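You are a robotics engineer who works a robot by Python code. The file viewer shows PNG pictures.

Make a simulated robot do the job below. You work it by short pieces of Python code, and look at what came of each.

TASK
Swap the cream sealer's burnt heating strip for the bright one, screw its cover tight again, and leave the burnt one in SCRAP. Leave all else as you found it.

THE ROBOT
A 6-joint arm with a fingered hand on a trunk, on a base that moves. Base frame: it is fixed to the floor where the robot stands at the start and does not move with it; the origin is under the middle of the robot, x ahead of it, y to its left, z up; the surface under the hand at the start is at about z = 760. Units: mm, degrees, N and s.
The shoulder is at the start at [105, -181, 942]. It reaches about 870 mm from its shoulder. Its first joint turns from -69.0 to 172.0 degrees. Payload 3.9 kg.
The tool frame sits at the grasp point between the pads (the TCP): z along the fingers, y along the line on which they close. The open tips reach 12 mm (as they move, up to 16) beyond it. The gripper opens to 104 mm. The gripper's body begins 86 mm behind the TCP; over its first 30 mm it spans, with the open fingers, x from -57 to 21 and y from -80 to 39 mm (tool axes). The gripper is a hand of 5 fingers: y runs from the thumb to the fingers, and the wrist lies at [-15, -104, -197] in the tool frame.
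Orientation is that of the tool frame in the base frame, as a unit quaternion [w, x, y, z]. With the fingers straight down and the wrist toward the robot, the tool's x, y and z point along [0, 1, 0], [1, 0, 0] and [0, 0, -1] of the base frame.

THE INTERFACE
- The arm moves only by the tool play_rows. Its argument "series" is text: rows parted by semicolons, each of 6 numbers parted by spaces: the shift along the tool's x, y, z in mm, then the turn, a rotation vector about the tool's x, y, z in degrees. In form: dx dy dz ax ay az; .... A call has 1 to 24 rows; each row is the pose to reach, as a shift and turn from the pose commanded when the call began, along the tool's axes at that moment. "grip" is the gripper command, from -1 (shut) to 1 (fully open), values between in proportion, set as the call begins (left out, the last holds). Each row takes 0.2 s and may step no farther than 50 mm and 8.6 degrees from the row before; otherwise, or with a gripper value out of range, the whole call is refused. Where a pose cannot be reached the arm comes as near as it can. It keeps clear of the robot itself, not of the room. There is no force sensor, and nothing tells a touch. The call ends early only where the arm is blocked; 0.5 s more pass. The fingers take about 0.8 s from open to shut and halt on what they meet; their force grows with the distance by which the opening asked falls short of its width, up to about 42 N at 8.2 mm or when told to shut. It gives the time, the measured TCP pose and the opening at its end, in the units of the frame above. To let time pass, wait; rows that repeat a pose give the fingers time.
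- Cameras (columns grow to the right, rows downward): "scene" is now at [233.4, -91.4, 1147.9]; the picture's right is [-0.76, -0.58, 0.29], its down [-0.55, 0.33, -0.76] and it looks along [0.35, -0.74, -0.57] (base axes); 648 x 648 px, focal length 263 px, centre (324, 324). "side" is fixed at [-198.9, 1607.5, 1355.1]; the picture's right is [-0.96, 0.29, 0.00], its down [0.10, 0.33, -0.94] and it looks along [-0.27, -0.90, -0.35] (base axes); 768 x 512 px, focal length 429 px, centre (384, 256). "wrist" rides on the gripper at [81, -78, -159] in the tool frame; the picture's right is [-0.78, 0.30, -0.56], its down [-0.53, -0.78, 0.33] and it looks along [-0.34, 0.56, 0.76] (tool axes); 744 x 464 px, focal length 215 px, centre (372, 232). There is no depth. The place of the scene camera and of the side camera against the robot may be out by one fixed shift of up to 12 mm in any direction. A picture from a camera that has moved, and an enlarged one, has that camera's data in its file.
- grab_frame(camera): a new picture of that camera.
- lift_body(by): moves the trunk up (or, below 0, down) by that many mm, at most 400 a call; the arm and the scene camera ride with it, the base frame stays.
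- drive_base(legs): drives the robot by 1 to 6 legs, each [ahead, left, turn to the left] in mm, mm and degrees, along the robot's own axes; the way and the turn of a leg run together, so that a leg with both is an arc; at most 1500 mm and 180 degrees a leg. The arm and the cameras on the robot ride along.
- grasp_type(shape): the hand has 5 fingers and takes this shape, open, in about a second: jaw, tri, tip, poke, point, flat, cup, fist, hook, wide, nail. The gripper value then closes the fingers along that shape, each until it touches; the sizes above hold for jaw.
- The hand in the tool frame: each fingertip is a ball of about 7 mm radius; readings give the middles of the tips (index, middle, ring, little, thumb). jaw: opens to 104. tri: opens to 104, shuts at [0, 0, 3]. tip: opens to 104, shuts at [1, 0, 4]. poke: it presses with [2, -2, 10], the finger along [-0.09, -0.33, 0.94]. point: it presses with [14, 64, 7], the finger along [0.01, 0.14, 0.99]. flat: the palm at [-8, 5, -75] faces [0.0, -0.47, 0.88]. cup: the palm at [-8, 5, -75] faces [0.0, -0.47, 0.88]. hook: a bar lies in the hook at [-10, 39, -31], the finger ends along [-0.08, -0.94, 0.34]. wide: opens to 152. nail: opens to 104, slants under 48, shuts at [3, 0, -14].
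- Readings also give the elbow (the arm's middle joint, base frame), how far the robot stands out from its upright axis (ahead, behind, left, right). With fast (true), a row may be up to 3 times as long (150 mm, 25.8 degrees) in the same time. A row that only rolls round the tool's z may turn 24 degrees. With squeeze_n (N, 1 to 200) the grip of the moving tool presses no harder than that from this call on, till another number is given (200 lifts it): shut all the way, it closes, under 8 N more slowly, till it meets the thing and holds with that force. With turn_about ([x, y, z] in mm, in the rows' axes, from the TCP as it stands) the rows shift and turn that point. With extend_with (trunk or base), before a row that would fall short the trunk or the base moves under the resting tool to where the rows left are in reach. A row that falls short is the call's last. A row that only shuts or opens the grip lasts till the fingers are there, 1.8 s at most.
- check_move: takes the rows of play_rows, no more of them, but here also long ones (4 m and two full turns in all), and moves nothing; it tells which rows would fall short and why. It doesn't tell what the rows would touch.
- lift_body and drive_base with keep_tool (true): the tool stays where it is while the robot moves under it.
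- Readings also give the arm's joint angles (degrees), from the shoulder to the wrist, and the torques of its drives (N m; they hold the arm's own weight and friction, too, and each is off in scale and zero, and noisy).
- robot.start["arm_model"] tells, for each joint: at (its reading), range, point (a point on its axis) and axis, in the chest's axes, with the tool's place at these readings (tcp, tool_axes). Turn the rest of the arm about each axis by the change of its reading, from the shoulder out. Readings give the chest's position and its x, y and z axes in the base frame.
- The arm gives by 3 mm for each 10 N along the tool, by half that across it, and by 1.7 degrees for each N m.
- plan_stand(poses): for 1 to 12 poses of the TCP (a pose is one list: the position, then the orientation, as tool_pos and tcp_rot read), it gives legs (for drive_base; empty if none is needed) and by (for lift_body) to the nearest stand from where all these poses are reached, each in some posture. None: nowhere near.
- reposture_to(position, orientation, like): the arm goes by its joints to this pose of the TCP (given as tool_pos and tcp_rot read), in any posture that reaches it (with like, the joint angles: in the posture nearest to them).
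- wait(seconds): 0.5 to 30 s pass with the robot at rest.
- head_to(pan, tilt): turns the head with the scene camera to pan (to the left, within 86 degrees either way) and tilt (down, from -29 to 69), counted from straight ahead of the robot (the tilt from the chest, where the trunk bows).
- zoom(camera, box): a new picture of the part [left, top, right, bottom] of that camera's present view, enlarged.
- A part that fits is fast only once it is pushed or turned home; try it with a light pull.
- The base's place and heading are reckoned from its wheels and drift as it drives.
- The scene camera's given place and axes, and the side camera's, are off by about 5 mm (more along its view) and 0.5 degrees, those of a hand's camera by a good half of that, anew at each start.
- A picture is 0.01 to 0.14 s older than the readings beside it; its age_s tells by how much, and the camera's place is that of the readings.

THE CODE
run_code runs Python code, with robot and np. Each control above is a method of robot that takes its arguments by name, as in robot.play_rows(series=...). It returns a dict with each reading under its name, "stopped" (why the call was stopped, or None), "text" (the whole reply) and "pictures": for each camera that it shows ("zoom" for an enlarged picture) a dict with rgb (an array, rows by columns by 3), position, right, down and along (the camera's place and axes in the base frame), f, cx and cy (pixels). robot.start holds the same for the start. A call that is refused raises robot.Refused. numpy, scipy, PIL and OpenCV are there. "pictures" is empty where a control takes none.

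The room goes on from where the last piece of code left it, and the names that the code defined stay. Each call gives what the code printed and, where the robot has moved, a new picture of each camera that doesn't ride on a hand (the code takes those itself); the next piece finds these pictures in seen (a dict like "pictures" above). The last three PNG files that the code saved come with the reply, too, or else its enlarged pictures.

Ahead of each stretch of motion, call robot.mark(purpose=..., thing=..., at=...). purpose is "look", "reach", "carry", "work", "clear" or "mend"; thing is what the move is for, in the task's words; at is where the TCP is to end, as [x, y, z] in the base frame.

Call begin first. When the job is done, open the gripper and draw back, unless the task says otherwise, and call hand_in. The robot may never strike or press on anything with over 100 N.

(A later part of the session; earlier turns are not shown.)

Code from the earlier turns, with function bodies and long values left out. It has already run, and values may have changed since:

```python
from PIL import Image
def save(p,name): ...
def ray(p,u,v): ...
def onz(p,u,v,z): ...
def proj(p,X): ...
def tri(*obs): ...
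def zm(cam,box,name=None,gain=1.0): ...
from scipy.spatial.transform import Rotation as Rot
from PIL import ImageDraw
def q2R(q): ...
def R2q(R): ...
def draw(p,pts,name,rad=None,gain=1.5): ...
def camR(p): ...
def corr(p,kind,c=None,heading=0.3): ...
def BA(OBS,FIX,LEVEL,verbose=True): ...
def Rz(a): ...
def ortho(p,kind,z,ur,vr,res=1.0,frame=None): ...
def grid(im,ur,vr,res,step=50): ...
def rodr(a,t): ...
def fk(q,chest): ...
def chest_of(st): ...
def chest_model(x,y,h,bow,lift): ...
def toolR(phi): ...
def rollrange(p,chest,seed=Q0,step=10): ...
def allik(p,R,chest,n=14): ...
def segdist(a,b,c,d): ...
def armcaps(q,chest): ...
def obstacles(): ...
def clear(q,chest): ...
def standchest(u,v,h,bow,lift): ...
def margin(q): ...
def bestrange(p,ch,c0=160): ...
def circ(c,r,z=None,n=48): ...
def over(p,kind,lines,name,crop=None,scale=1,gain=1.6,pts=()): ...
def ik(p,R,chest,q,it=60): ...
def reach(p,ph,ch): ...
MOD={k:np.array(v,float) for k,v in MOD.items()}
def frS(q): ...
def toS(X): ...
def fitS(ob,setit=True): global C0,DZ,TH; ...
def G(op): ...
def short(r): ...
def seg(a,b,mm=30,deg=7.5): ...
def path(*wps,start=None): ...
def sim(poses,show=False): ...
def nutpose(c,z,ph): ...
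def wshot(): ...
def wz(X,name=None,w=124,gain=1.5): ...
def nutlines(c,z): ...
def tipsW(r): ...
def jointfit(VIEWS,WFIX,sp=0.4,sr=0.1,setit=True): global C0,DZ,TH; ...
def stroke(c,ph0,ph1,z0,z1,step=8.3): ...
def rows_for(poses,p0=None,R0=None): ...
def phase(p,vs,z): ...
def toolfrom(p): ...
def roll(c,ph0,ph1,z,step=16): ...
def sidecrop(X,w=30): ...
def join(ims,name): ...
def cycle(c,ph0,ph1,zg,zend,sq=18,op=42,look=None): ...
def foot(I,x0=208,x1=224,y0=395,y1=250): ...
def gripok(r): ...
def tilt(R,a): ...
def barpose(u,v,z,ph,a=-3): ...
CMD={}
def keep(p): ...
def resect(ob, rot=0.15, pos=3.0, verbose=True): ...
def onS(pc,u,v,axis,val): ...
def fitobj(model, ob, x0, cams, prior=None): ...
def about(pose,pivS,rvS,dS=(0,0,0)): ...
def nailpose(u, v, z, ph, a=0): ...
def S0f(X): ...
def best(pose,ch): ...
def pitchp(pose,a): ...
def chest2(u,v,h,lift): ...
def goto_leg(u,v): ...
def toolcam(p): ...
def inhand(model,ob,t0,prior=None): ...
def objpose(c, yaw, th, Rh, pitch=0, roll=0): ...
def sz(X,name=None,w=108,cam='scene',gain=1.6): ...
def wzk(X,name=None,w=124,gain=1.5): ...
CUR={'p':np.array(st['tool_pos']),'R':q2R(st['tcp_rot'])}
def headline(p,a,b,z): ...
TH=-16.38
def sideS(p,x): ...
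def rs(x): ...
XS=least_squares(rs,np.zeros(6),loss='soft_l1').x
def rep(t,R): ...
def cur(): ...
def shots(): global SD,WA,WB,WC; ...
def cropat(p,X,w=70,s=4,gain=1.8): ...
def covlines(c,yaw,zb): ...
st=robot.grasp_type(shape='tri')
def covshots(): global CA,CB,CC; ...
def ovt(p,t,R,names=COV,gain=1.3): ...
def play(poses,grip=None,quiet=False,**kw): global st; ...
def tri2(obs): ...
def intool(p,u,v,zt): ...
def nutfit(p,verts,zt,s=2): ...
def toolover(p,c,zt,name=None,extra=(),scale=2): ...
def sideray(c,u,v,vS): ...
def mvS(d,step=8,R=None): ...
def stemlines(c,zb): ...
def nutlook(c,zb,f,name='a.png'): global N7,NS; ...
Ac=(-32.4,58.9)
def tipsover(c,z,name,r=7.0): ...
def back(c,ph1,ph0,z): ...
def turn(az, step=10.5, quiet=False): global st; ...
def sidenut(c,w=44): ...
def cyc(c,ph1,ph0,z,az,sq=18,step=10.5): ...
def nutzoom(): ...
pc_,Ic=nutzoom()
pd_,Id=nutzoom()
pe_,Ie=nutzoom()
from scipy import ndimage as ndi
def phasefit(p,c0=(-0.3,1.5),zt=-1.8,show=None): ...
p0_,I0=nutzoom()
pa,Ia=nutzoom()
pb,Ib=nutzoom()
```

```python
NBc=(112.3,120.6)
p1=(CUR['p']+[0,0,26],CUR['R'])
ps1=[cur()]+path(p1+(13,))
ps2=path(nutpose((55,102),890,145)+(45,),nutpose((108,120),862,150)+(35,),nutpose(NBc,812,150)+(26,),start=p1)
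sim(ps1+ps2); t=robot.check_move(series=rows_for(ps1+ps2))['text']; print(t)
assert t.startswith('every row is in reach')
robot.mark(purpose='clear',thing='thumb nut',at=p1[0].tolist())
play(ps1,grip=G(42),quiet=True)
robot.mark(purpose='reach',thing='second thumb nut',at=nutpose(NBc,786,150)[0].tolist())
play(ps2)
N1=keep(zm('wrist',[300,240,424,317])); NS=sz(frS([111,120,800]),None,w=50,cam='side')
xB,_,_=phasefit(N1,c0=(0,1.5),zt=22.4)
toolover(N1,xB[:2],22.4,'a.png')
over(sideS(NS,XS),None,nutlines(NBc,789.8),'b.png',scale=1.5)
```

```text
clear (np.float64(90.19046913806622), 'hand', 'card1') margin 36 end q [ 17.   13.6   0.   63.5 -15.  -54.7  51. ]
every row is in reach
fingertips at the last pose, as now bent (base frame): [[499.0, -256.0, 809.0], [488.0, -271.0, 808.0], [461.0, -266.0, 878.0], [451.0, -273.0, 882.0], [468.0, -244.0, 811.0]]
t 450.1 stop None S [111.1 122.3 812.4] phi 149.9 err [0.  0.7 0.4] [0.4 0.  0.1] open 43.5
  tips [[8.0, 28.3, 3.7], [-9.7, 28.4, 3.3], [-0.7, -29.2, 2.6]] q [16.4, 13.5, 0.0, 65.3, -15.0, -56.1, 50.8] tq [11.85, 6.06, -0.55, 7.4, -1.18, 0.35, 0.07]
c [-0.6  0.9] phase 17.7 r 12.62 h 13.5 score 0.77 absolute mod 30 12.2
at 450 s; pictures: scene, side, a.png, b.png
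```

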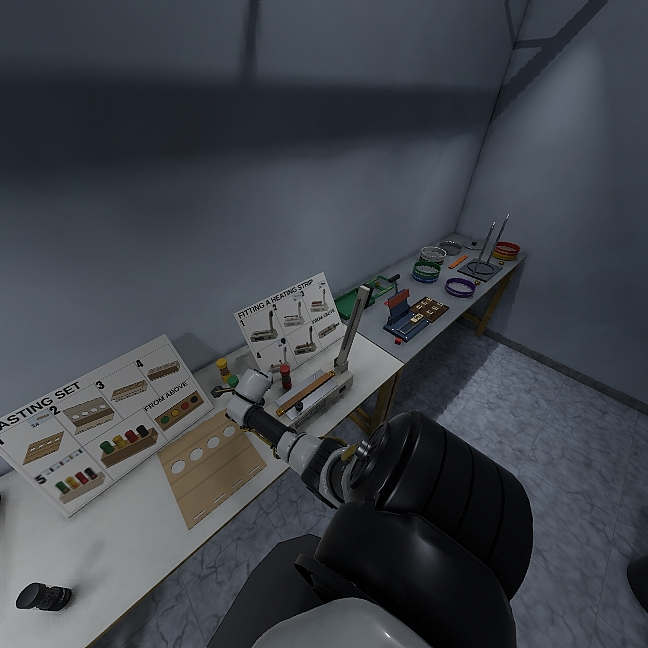

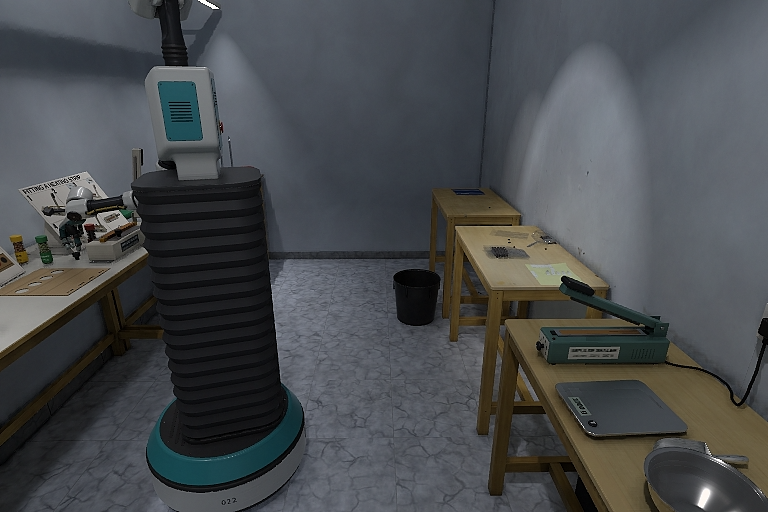

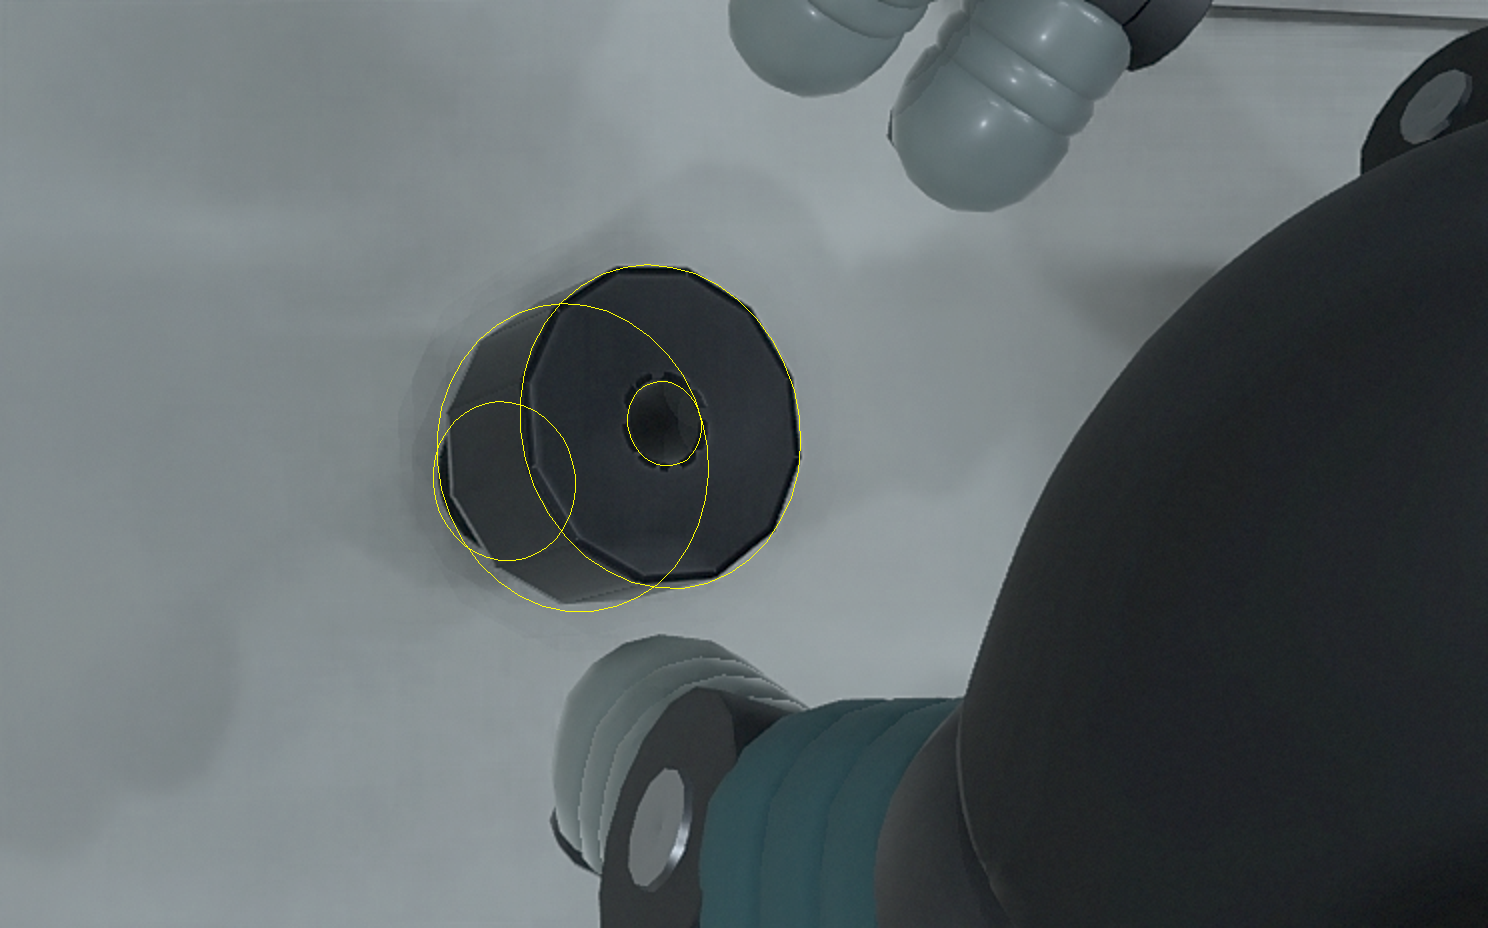

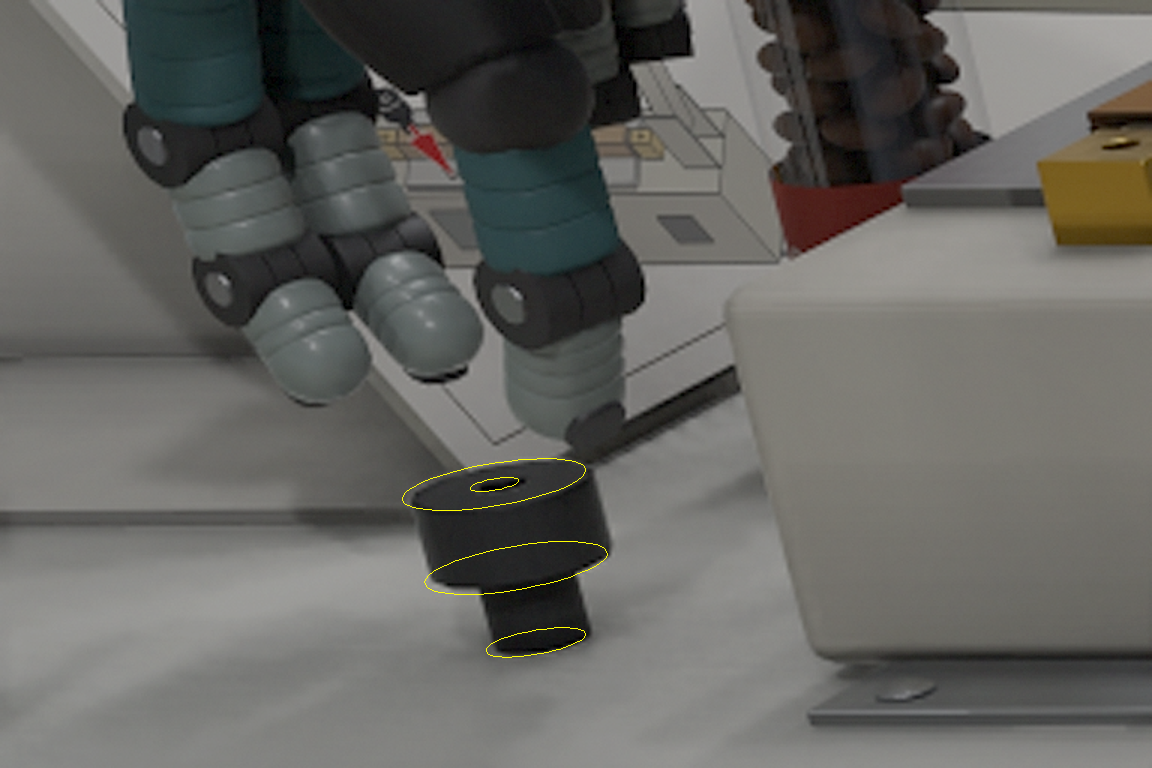

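```python
X=CUR['p']+CUR['R']@np.array([xB[0],xB[1]-0.7,22.4]); NBc=tuple(toS(X)[:2]); print(NBc)
play(path(nutpose(NBc,786.6,147.3)+(13,)))
play([cur()],grip=G(12),squeeze_n=18); assert gripok(st)
pa,Ia=nutzoom(); phasefit(pa,zt=-3.4)
robot.mark(purpose='carry',thing='second thumb nut',at=nutpose((33,-60),862,208)[0].tolist())
Bc=(33.3,-61.0)
ps=path(nutpose(NBc,812,147.3)+(13,),nutpose((104,118),880,153)+(34,),nutpose((66,70),903,172)+(35,),nutpose((38,-20),902,198)+(35,),nutpose(Bc,895,208)+(20,))
full=ps+path(nutpose(Bc,861,208),start=ps[-1])
print(len(ps)); sim(full); t=robot.check_move(series=rows_for(full))['text']; print(t)
assert t.startswith('every row is in reach')
play(ps)
N5=keep(zm('wrist',[300,240,424,317])); NS=sz(frS([33,-60,862]),None,w=44,cam='side')
xB,_,_=phasefit(N5,zt=-3.4)
toolover(N5,xB[:2],-3.4,'a.png')
cS=sideS(NS,XS); over(cS,None,stemlines((33,-60),872),'b.png',scale=2,gain=2.2,pts=[frS(MOD['studB'])])
pS=sz(frS([33,-60,862]),'c.png',w=70)
```

```text
(np.float64(111.21616567719254), np.float64(121.03653667682143))
t 450.9 stop None S [110.2 121.9 787.4] phi 147.3 err [-0.1 -0.2  0.8] [-0.1 -0.1 -0. ] open 43.5
  tips [[8.0, 28.3, 3.7], [-9.7, 28.4, 3.3], [-0.7, -29.2, 2.6]] q [17.8, 12.3, 0.0, 58.0, -19.2, -51.8, 56.3] tq [12.48, 4.88, -0.55, 7.06, -1.29, 0.55, 0.12]
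t 452.3 stop None S [110.  122.  787.6] phi 147.3 err [-0.3 -0.1  1. ] [-0.1 -0.1 -0. ] open 20.9
  tips [[8.6, 16.5, 2.5], [-9.2, 14.7, 3.7], [-0.3, -17.4, 2.4]] q [17.7, 12.3, 0.0, 58.1, -19.2, -51.8, 56.3] tq [12.33, 5.06, -0.55, 7.29, -1.23, 0.43, 0.08]
c [0.9 0.4] phase 16.3 r 12.47 h 14.1 score 0.73 absolute mod 30 11.1
15
clear (np.float64(27.52155207741238), 'j7', 'lever') margin 36 end q [ -4.4  56.    0.   73.   80.8 -44.7 -38.1]
every row is in reach
fingertips at the last pose, as now bent (base frame): [[368.0, -393.0, 859.0], [371.0, -410.0, 858.0], [353.0, -431.0, 922.0], [354.0, -441.0, 928.0], [338.0, -407.0, 860.0]]
t 456.5 stop None S [ 31.7 -61.1 895.4] phi 208.2 err [-0.1  0.2  0.4] [ 0.3 -0.1 -0.2] open 19.2
  tips [[9.5, 16.1, 3.5], [-9.2, 14.7, 3.7], [0.0, -17.1, 2.5]] q [-12.0, 64.3, 0.0, 81.8, 83.9, -40.8, -29.9] tq [6.01, 15.8, -0.52, 3.37, -0.65, 0.76, 0.1]
c [0.8 0.1] phase 14.5 r 12.47 h 14.0 score 0.78 absolute mod 30 13.7
at 456 s; pictures: scene, side, a.png, b.png, c.png
```

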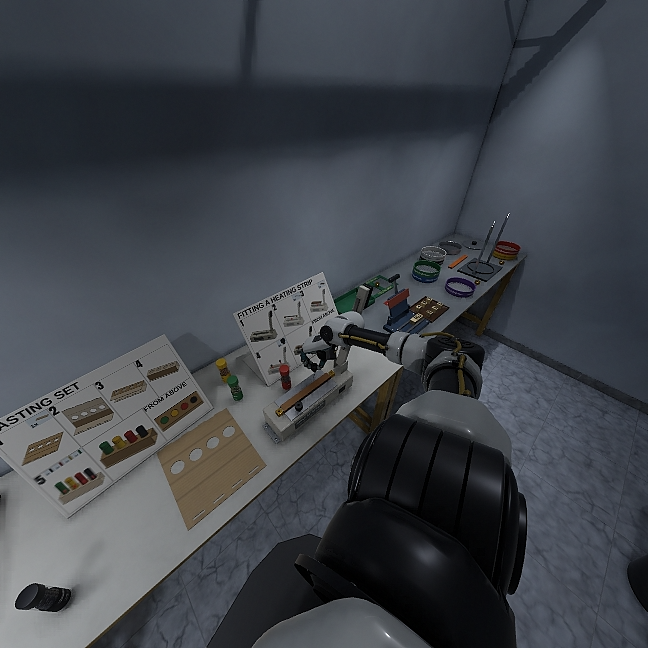

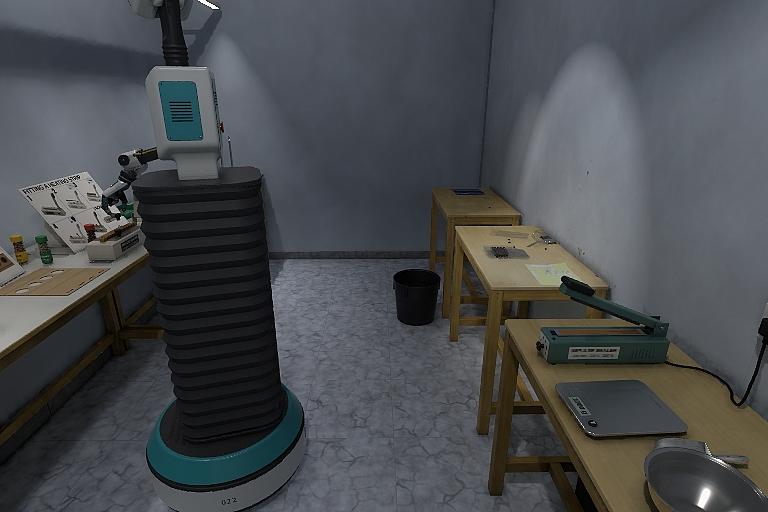

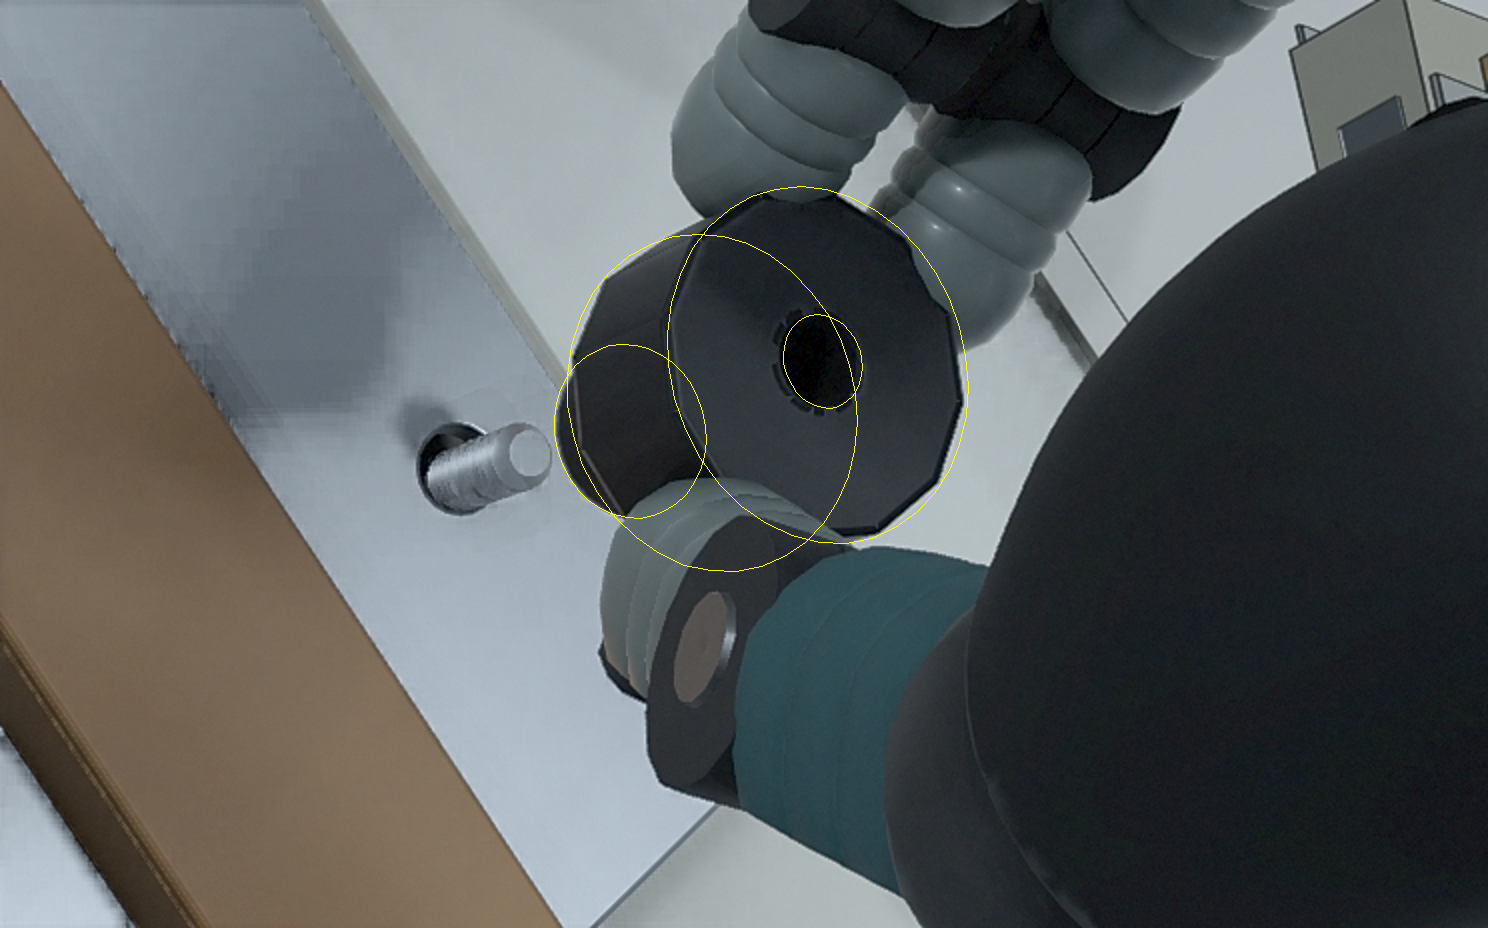

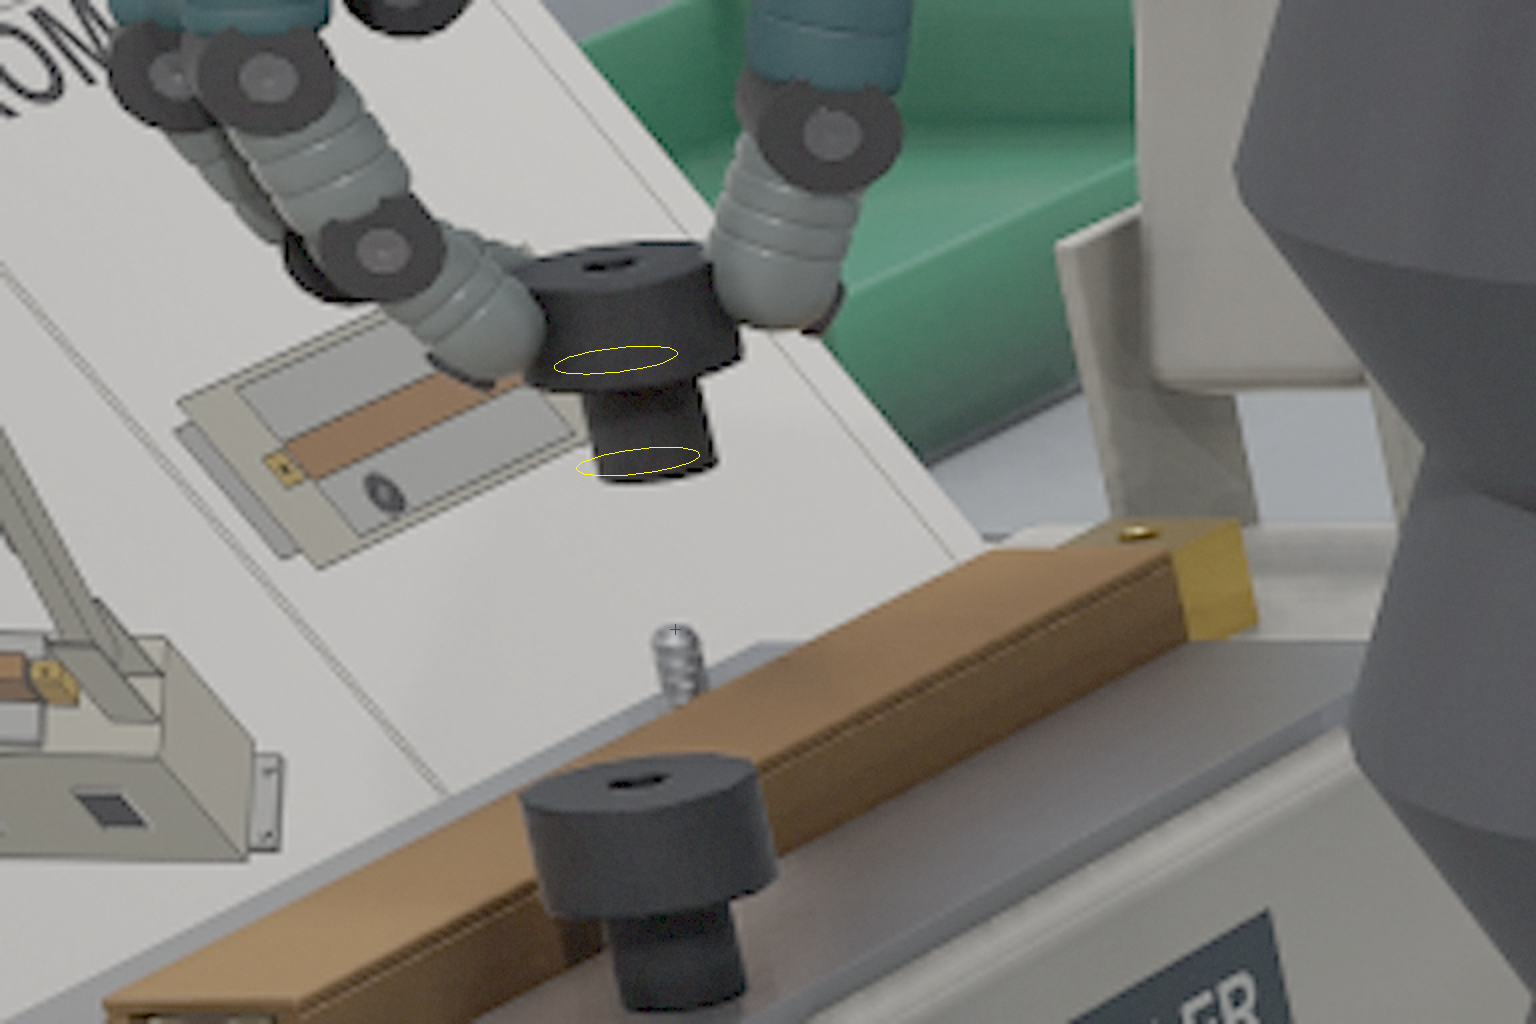

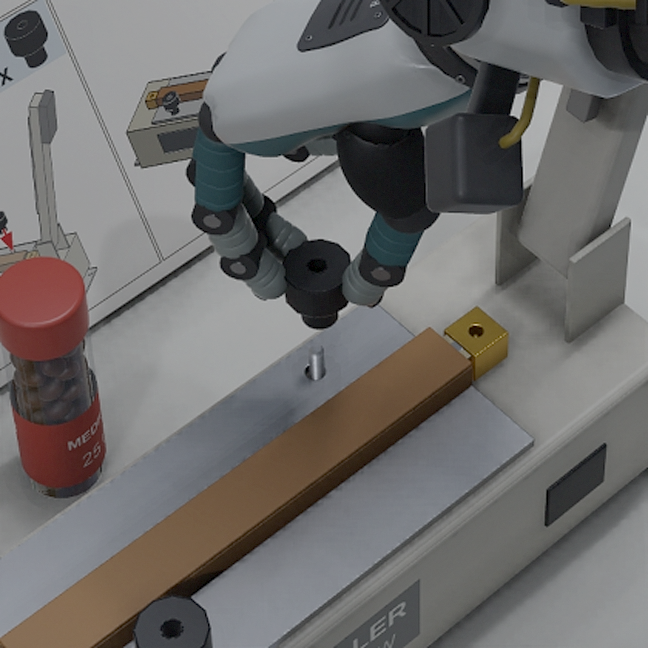

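```python
cW=corr(N5,'wrist'); cSc=corr(pS,'scene')
def shifted(c,X,u,v):
    # shift the camera so that the known point X falls on (u,v)
    o,d=ray(c,u,v); P=o+d*((X-o)@d); q=dict(c); q['position']=c['position']+(X-P); return q
SB=frS(MOD['studB'])
cW2=shifted(cW,SB,530/2,453/2); cS2=shifted(cS,SB,675/2,629/2); cSc2=shifted(cSc,SB,317,349)
top=tri2([(cW2,820/2,361/2),(cS2,609/2,265/2)]); top3=tri2([(cW2,820/2,361/2),(cS2,609/2,265/2),(cSc2,317,265)])
print(top.round(2),top3.round(2),tri2([(cS2,609/2,265/2),(cSc2,317,265)]).round(2))
print('stem bottom',sideray(cS2,658/2,469/2,top3[1]).round(2))
print('stud in tool',intool(N5,530/2,453/2,-3.4+top3[2]-849).round(2),'nut',intool(N5,820/2,361/2,-3.4).round(2))
d=intool(N5,530/2,453/2,-3.4+top3[2]-849)-intool(N5,820/2,361/2,-3.4); print((Rz(-TH)@CUR['R']@d).round(2))
```

```text
[ 31.1 -60.2 898.5] [ 31.2 -60.3 898.5] [ 31.4 -60.5 898.4]
stem bottom [ 30.8 -60.3 870.8]
stud in tool [ 0.1  2.4 46.1] nut [ 1.   0.  -3.4]
[  2.5   0.3 -49.5]
at 456 s; pictures: none, as the robot has not moved
```

```python
play(mvS([2.2,0.3,-19.8]))
N6=keep(zm('wrist',[300,240,424,317])); NS=sz(frS([33,-60,862]),None,w=44,cam='side'); pS=sz(frS([33,-60,862]),None,w=70)
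toolover(N6,xB[:2],-3.4,'a.png')
cS=sideS(NS,XS); over(cS,None,stemlines((33,-60),851.3),'b.png',scale=2,gain=2.2)
over(pS,None,[],'c.png',crop=(220,220,420,420),scale=4)
```

```text
t 457.6 stop None S [ 34.2 -60.  874.7] phi 208.2 err [ 0.4  0.9 -0.5] [ 0.3 -0.1 -0.2] open 19.3
  tips [[7.8, 15.5, 3.5], [-9.2, 14.4, 2.7], [-0.2, -18.1, 3.4]] q [-7.8, 59.4, 0.0, 77.9, 81.0, -43.3, -33.3] tq [6.18, 16.2, -0.69, 3.8, -0.55, 0.69, 0.09]
at 458 s; pictures: scene, side, a.png, b.png, c.png
```

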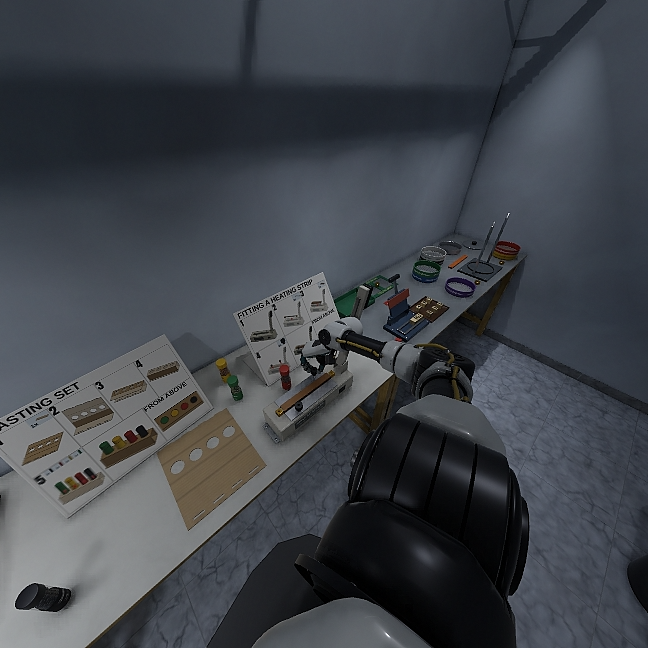

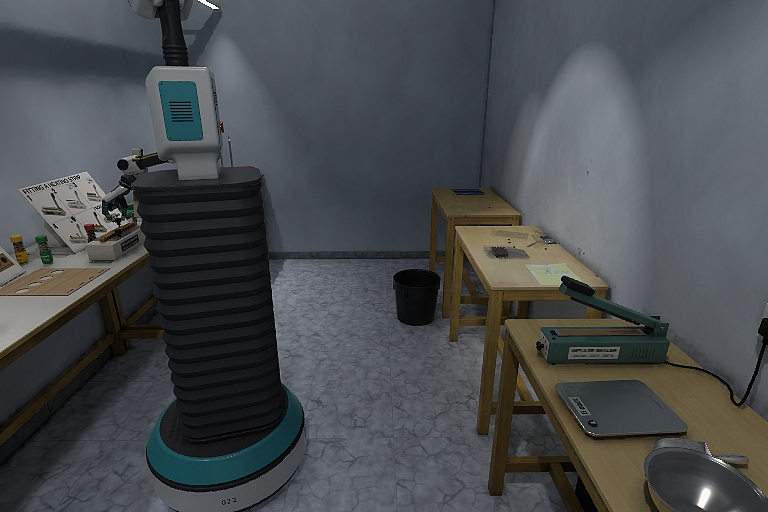

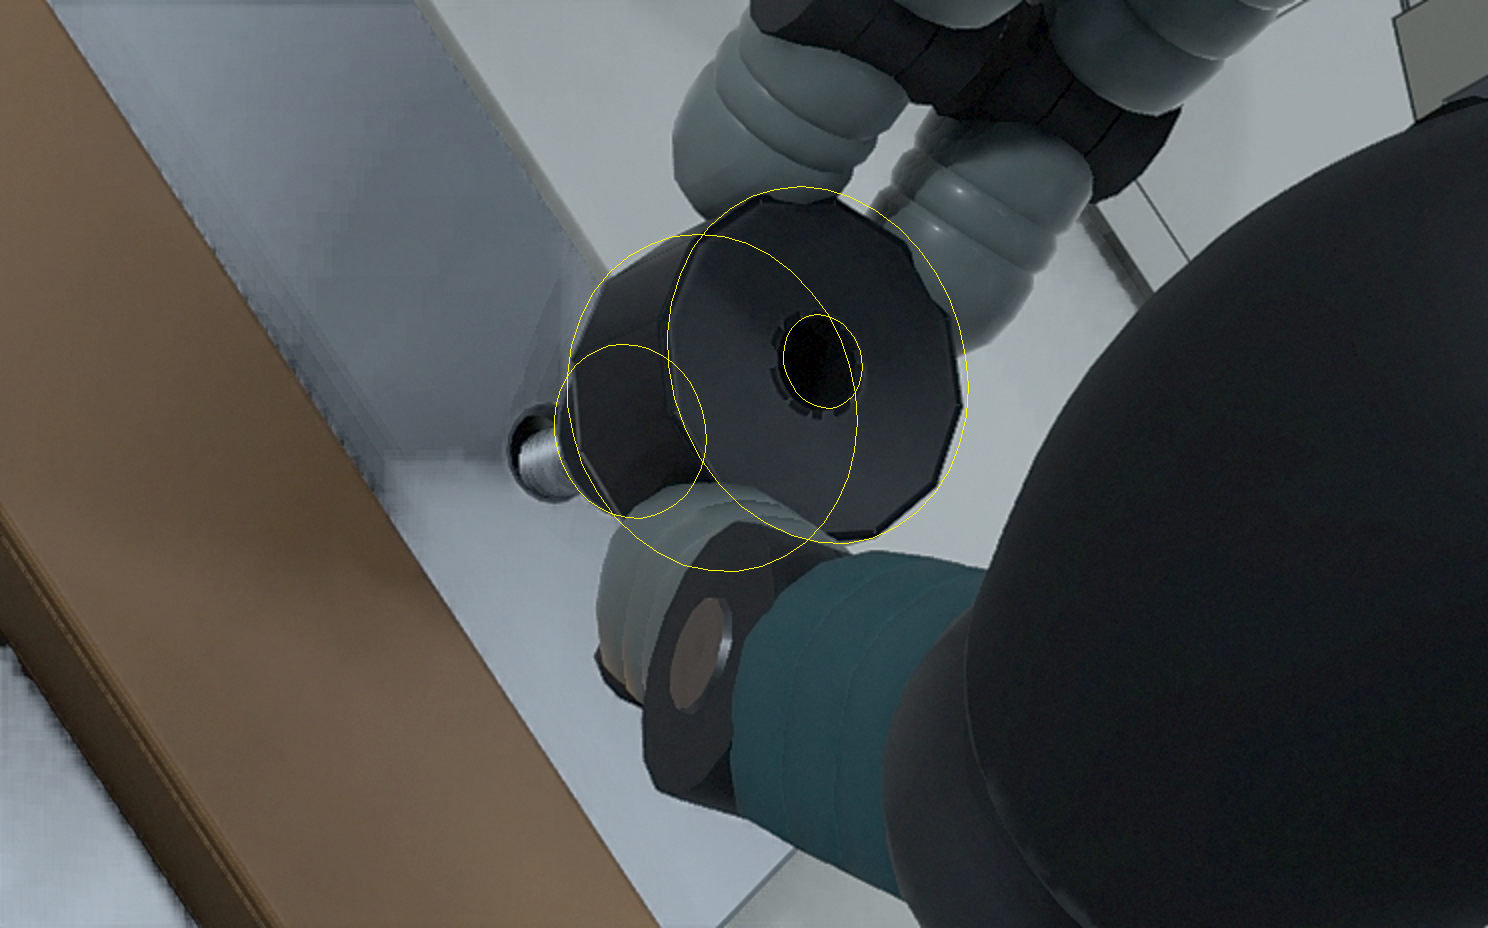

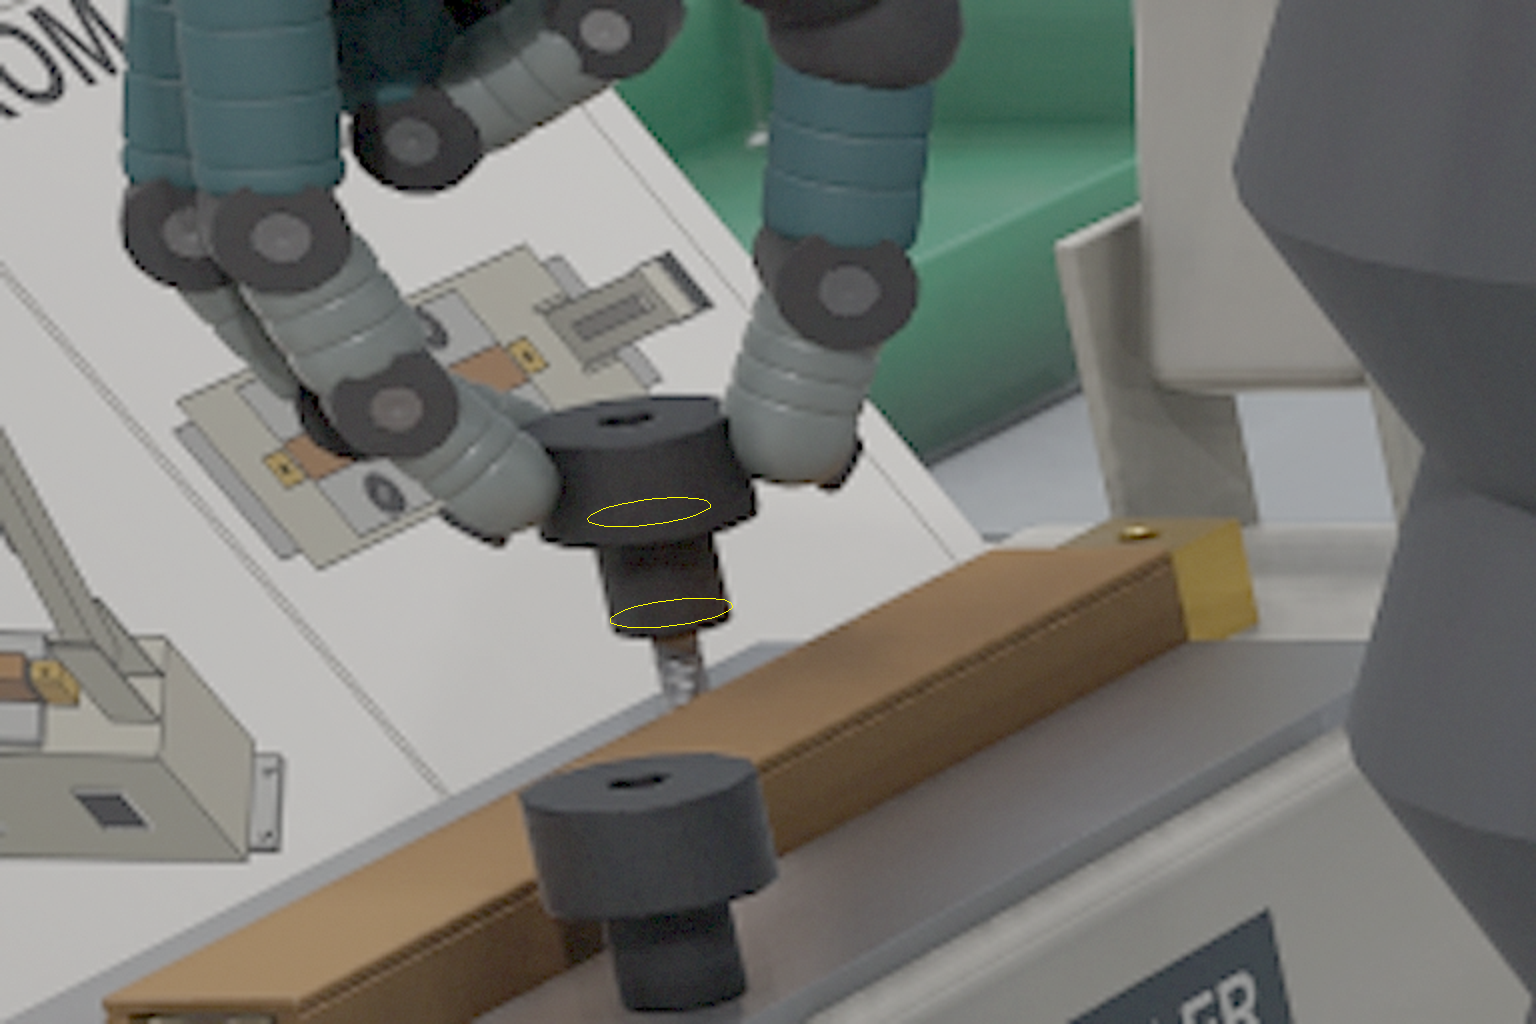

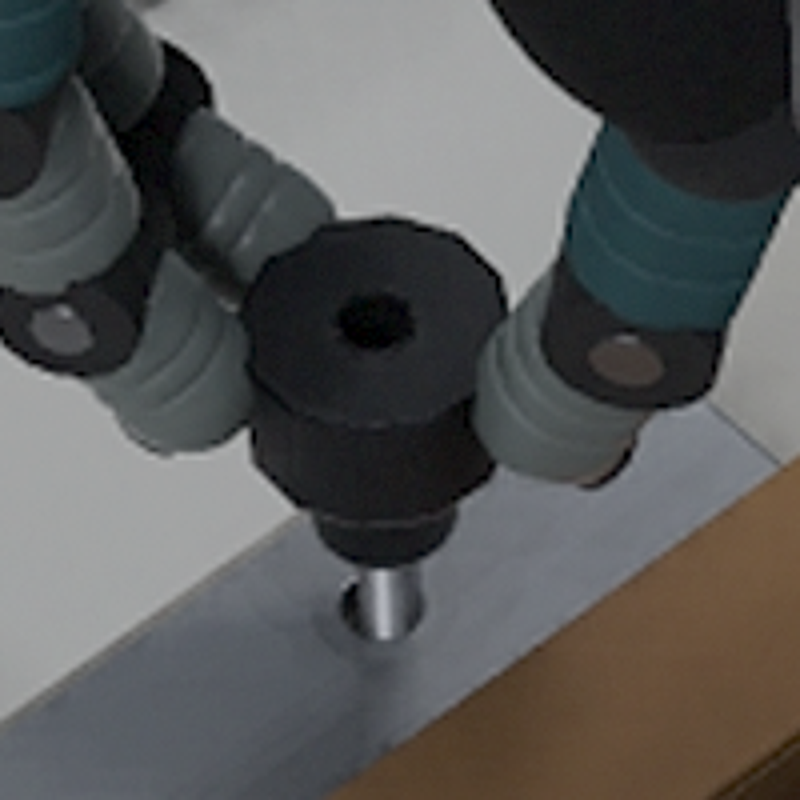

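```python
s5=intool(N5,530/2,453/2,46.1); h5=intool(N5,460/2,469/2,59.2); h6=intool(N6,553/2,453/2,38.5); n6=intool(N6,818/2,364/2,-3.4)
d=(h6+s5-h5-n6); d[2]=0; dS=Rz(-TH)@CUR['R']@d; print(s5,h5,h6,n6,'stud minus nut S',dS.round(2))
al=np.array([-0.54,0.84,0]); pe=np.array([0.84,0.54,0])
mv=al*np.clip(dS@al,-1,1)*0.7+pe*(-0.25); print(mv)
t1=mvS([mv[0],mv[1],-0.5]); t2=path((t1[-1][0]+[0,0,-5.5],t1[-1][1],2.0),start=t1[-1])
play(t1+t2); fB=n6[:2]
nutlook((33,-60),844.1,fB)
```

```text
[ 0.1  2.4 46.1] [ 0.8  2.9 59.2] [ 1.1  0.5 38.5] [ 1.1 -0.3 -3.4] stud minus nut S [ 0.6 -0.5  0. ]
[ 0.1 -0.6 -0. ]
t 458.7 stop None S [ 33.6 -61.5 868.8] phi 208.3 err [-0.5  0.2 -0.4] [ 0.2 -0.1 -0.3] open 19.3
  tips [[7.8, 15.5, 3.5], [-9.2, 14.4, 2.7], [-0.2, -18.1, 3.4]] q [-6.8, 58.4, 0.0, 76.6, 80.7, -43.7, -34.6] tq [6.93, 16.25, -0.63, 3.33, -0.42, 0.66, 0.03]
at 459 s; pictures: scene, side, a.png
```

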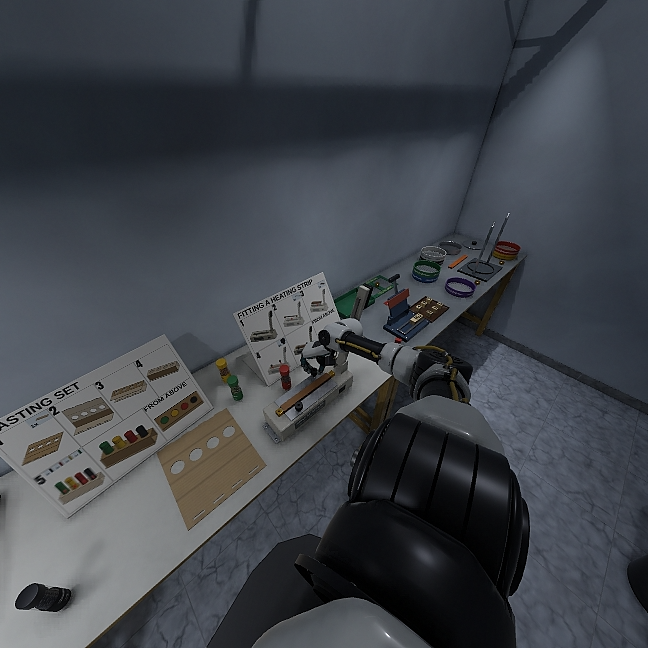

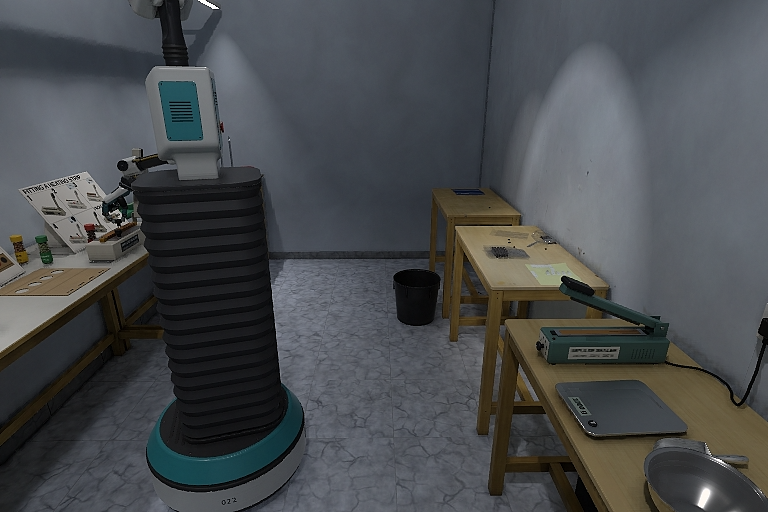

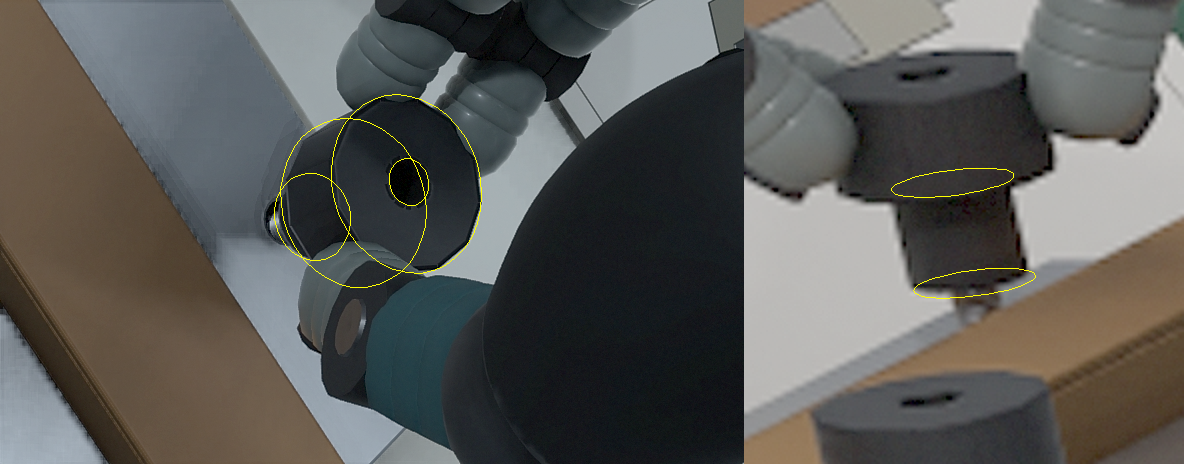

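```python
play(mvS([-0.25,-0.15,-5.6],2.0))
nutlook((33,-60),840.3,fB)
print(toS(CUR['p']), toS(CUR['p']+CUR['R']@np.array([0.3,0,0])))
ps=stroke((33.8,-61.8),208,56,863.5,863.3,step=8.5); sim(ps)
print(robot.check_move(series=rows_for(ps))['text'])
```

```text
t 459.5 stop None S [ 33.2 -60.8 865.5] phi 208.2 err [-0.4  1.1  1.9] [ 0.3 -0.1 -0.2] open 19.1
  tips [[7.8, 15.5, 3.5], [-9.2, 14.4, 2.7], [-0.2, -18.1, 3.4]] q [-6.3, 57.5, 0.0, 75.8, 80.3, -43.9, -35.3] tq [6.62, 15.43, -0.8, 2.97, -0.57, 0.58, 0.0]
[ 33.9 -61.7 863.6] [ 33.8 -61.5 863.6]
clear (np.float64(35.28062623367134), 'hand', 'lever') margin 18 end q [ 33.   26.3   0.   40.7  -9.4 -97.  121.4]
every row is in reach
fingertips at the last pose, as now bent (base frame): [[351.0, -421.0, 860.0], [340.0, -408.0, 861.0], [345.0, -383.0, 930.0], [338.0, -373.0, 934.0], [371.0, -394.0, 861.0]]
at 459 s; pictures: scene, side, a.png
```

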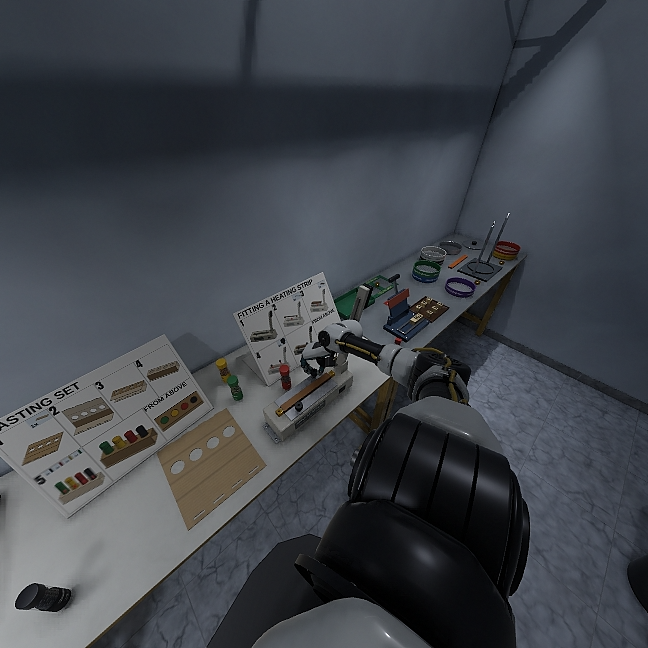

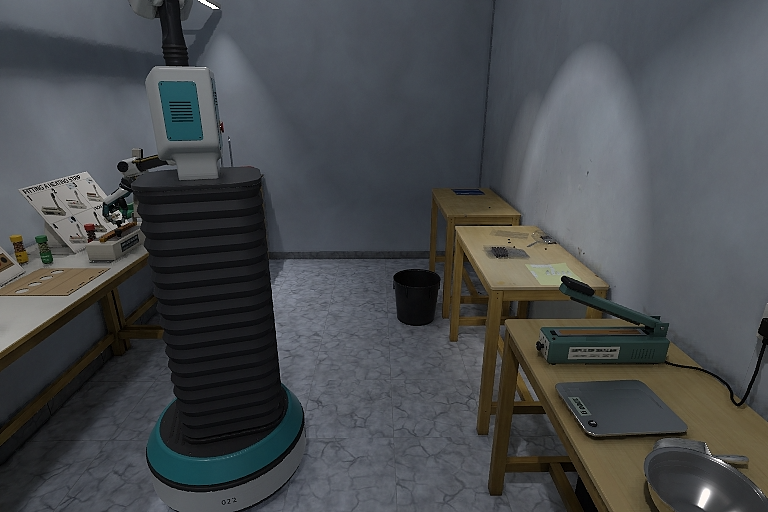

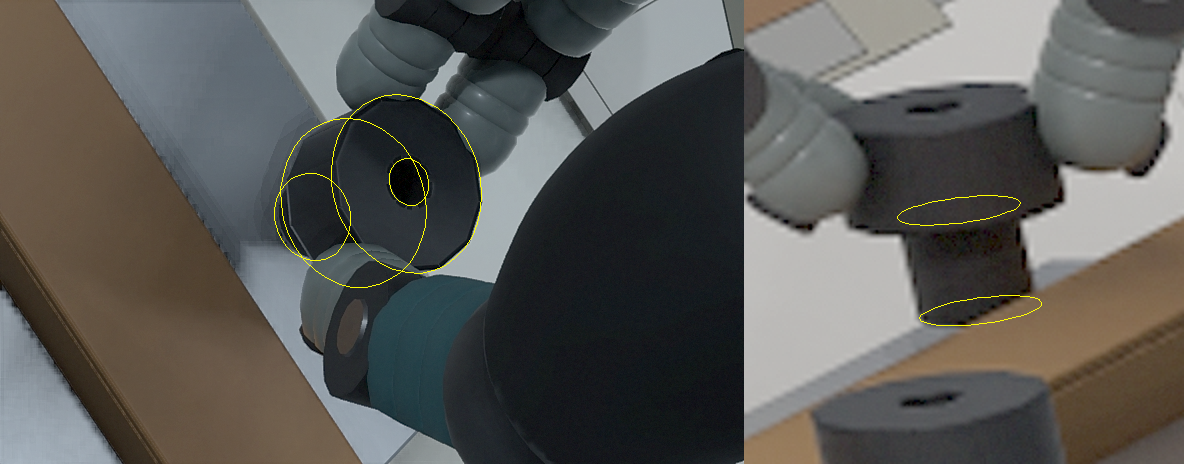

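```python
OFF=np.array([-0.2,0.0,0]); Bc=(33.8,-61.6)
ps=stroke(Bc,208,50,863.5,863.3,step=8.5); sim(ps)
t=robot.check_move(series=rows_for(ps))['text']; print(t); assert t.startswith('every row is in reach')
robot.mark(purpose='work',thing='second thumb nut',at=ps[-1][0].tolist())
def sidenut(c,w=44):
    NS=sz(frS([c[0],c[1],862]),None,w=w,cam='side'); cS=sideS(NS,XS); u,v=proj(cS,frS([c[0],c[1],850]))
    return over(cS,None,[[frS([c[0],c[1],864.0])+d for d in (np.array([-1.5,0,0]),np.array([1.5,0,0]))]],None,crop=(int(u)-80,int(v)-100,int(u)+90,int(v)+100),scale=2,gain=2.2)
Ia=sidenut((33,-60))
play(ps); turnedB=158; print(gripok(st))
Ib=sidenut((33,-60)); pb,Ic=nutzoom(); phasefit(pb,zt=-3)
join([Ia,Ib,Ic],'a.png')
```

```text
clear (np.float64(35.70128910260634), 'hand', 'lever') margin 18 end q [ 37.   26.3   0.   34.2  -8.9 -97.  125.9]
every row is in reach
fingertips at the last pose, as now bent (base frame): [[348.0, -421.0, 860.0], [339.0, -406.0, 861.0], [346.0, -383.0, 930.0], [340.0, -372.0, 934.0], [371.0, -396.0, 861.0]]
t 463.6 stop None S [ 34.6 -61.2 864.2] phi 49.9 err [0.7 0.3 0.9] [-0.2 -0.3  0.1] open 18.6
  tips [[8.0, 14.8, 2.5], [-9.0, 15.3, 3.6], [-0.2, -16.5, 3.2]] q [35.6, 26.6, 0.0, 37.2, -8.2, -98.9, 125.8] tq [12.93, 6.68, -0.4, 5.0, -0.61, -0.24, 0.07]
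True
c [0.7 0.4] phase 12.7 r 12.34 h 14.3 score 0.68 absolute mod 30 7.2
at 464 s; pictures: scene, side, a.png
```

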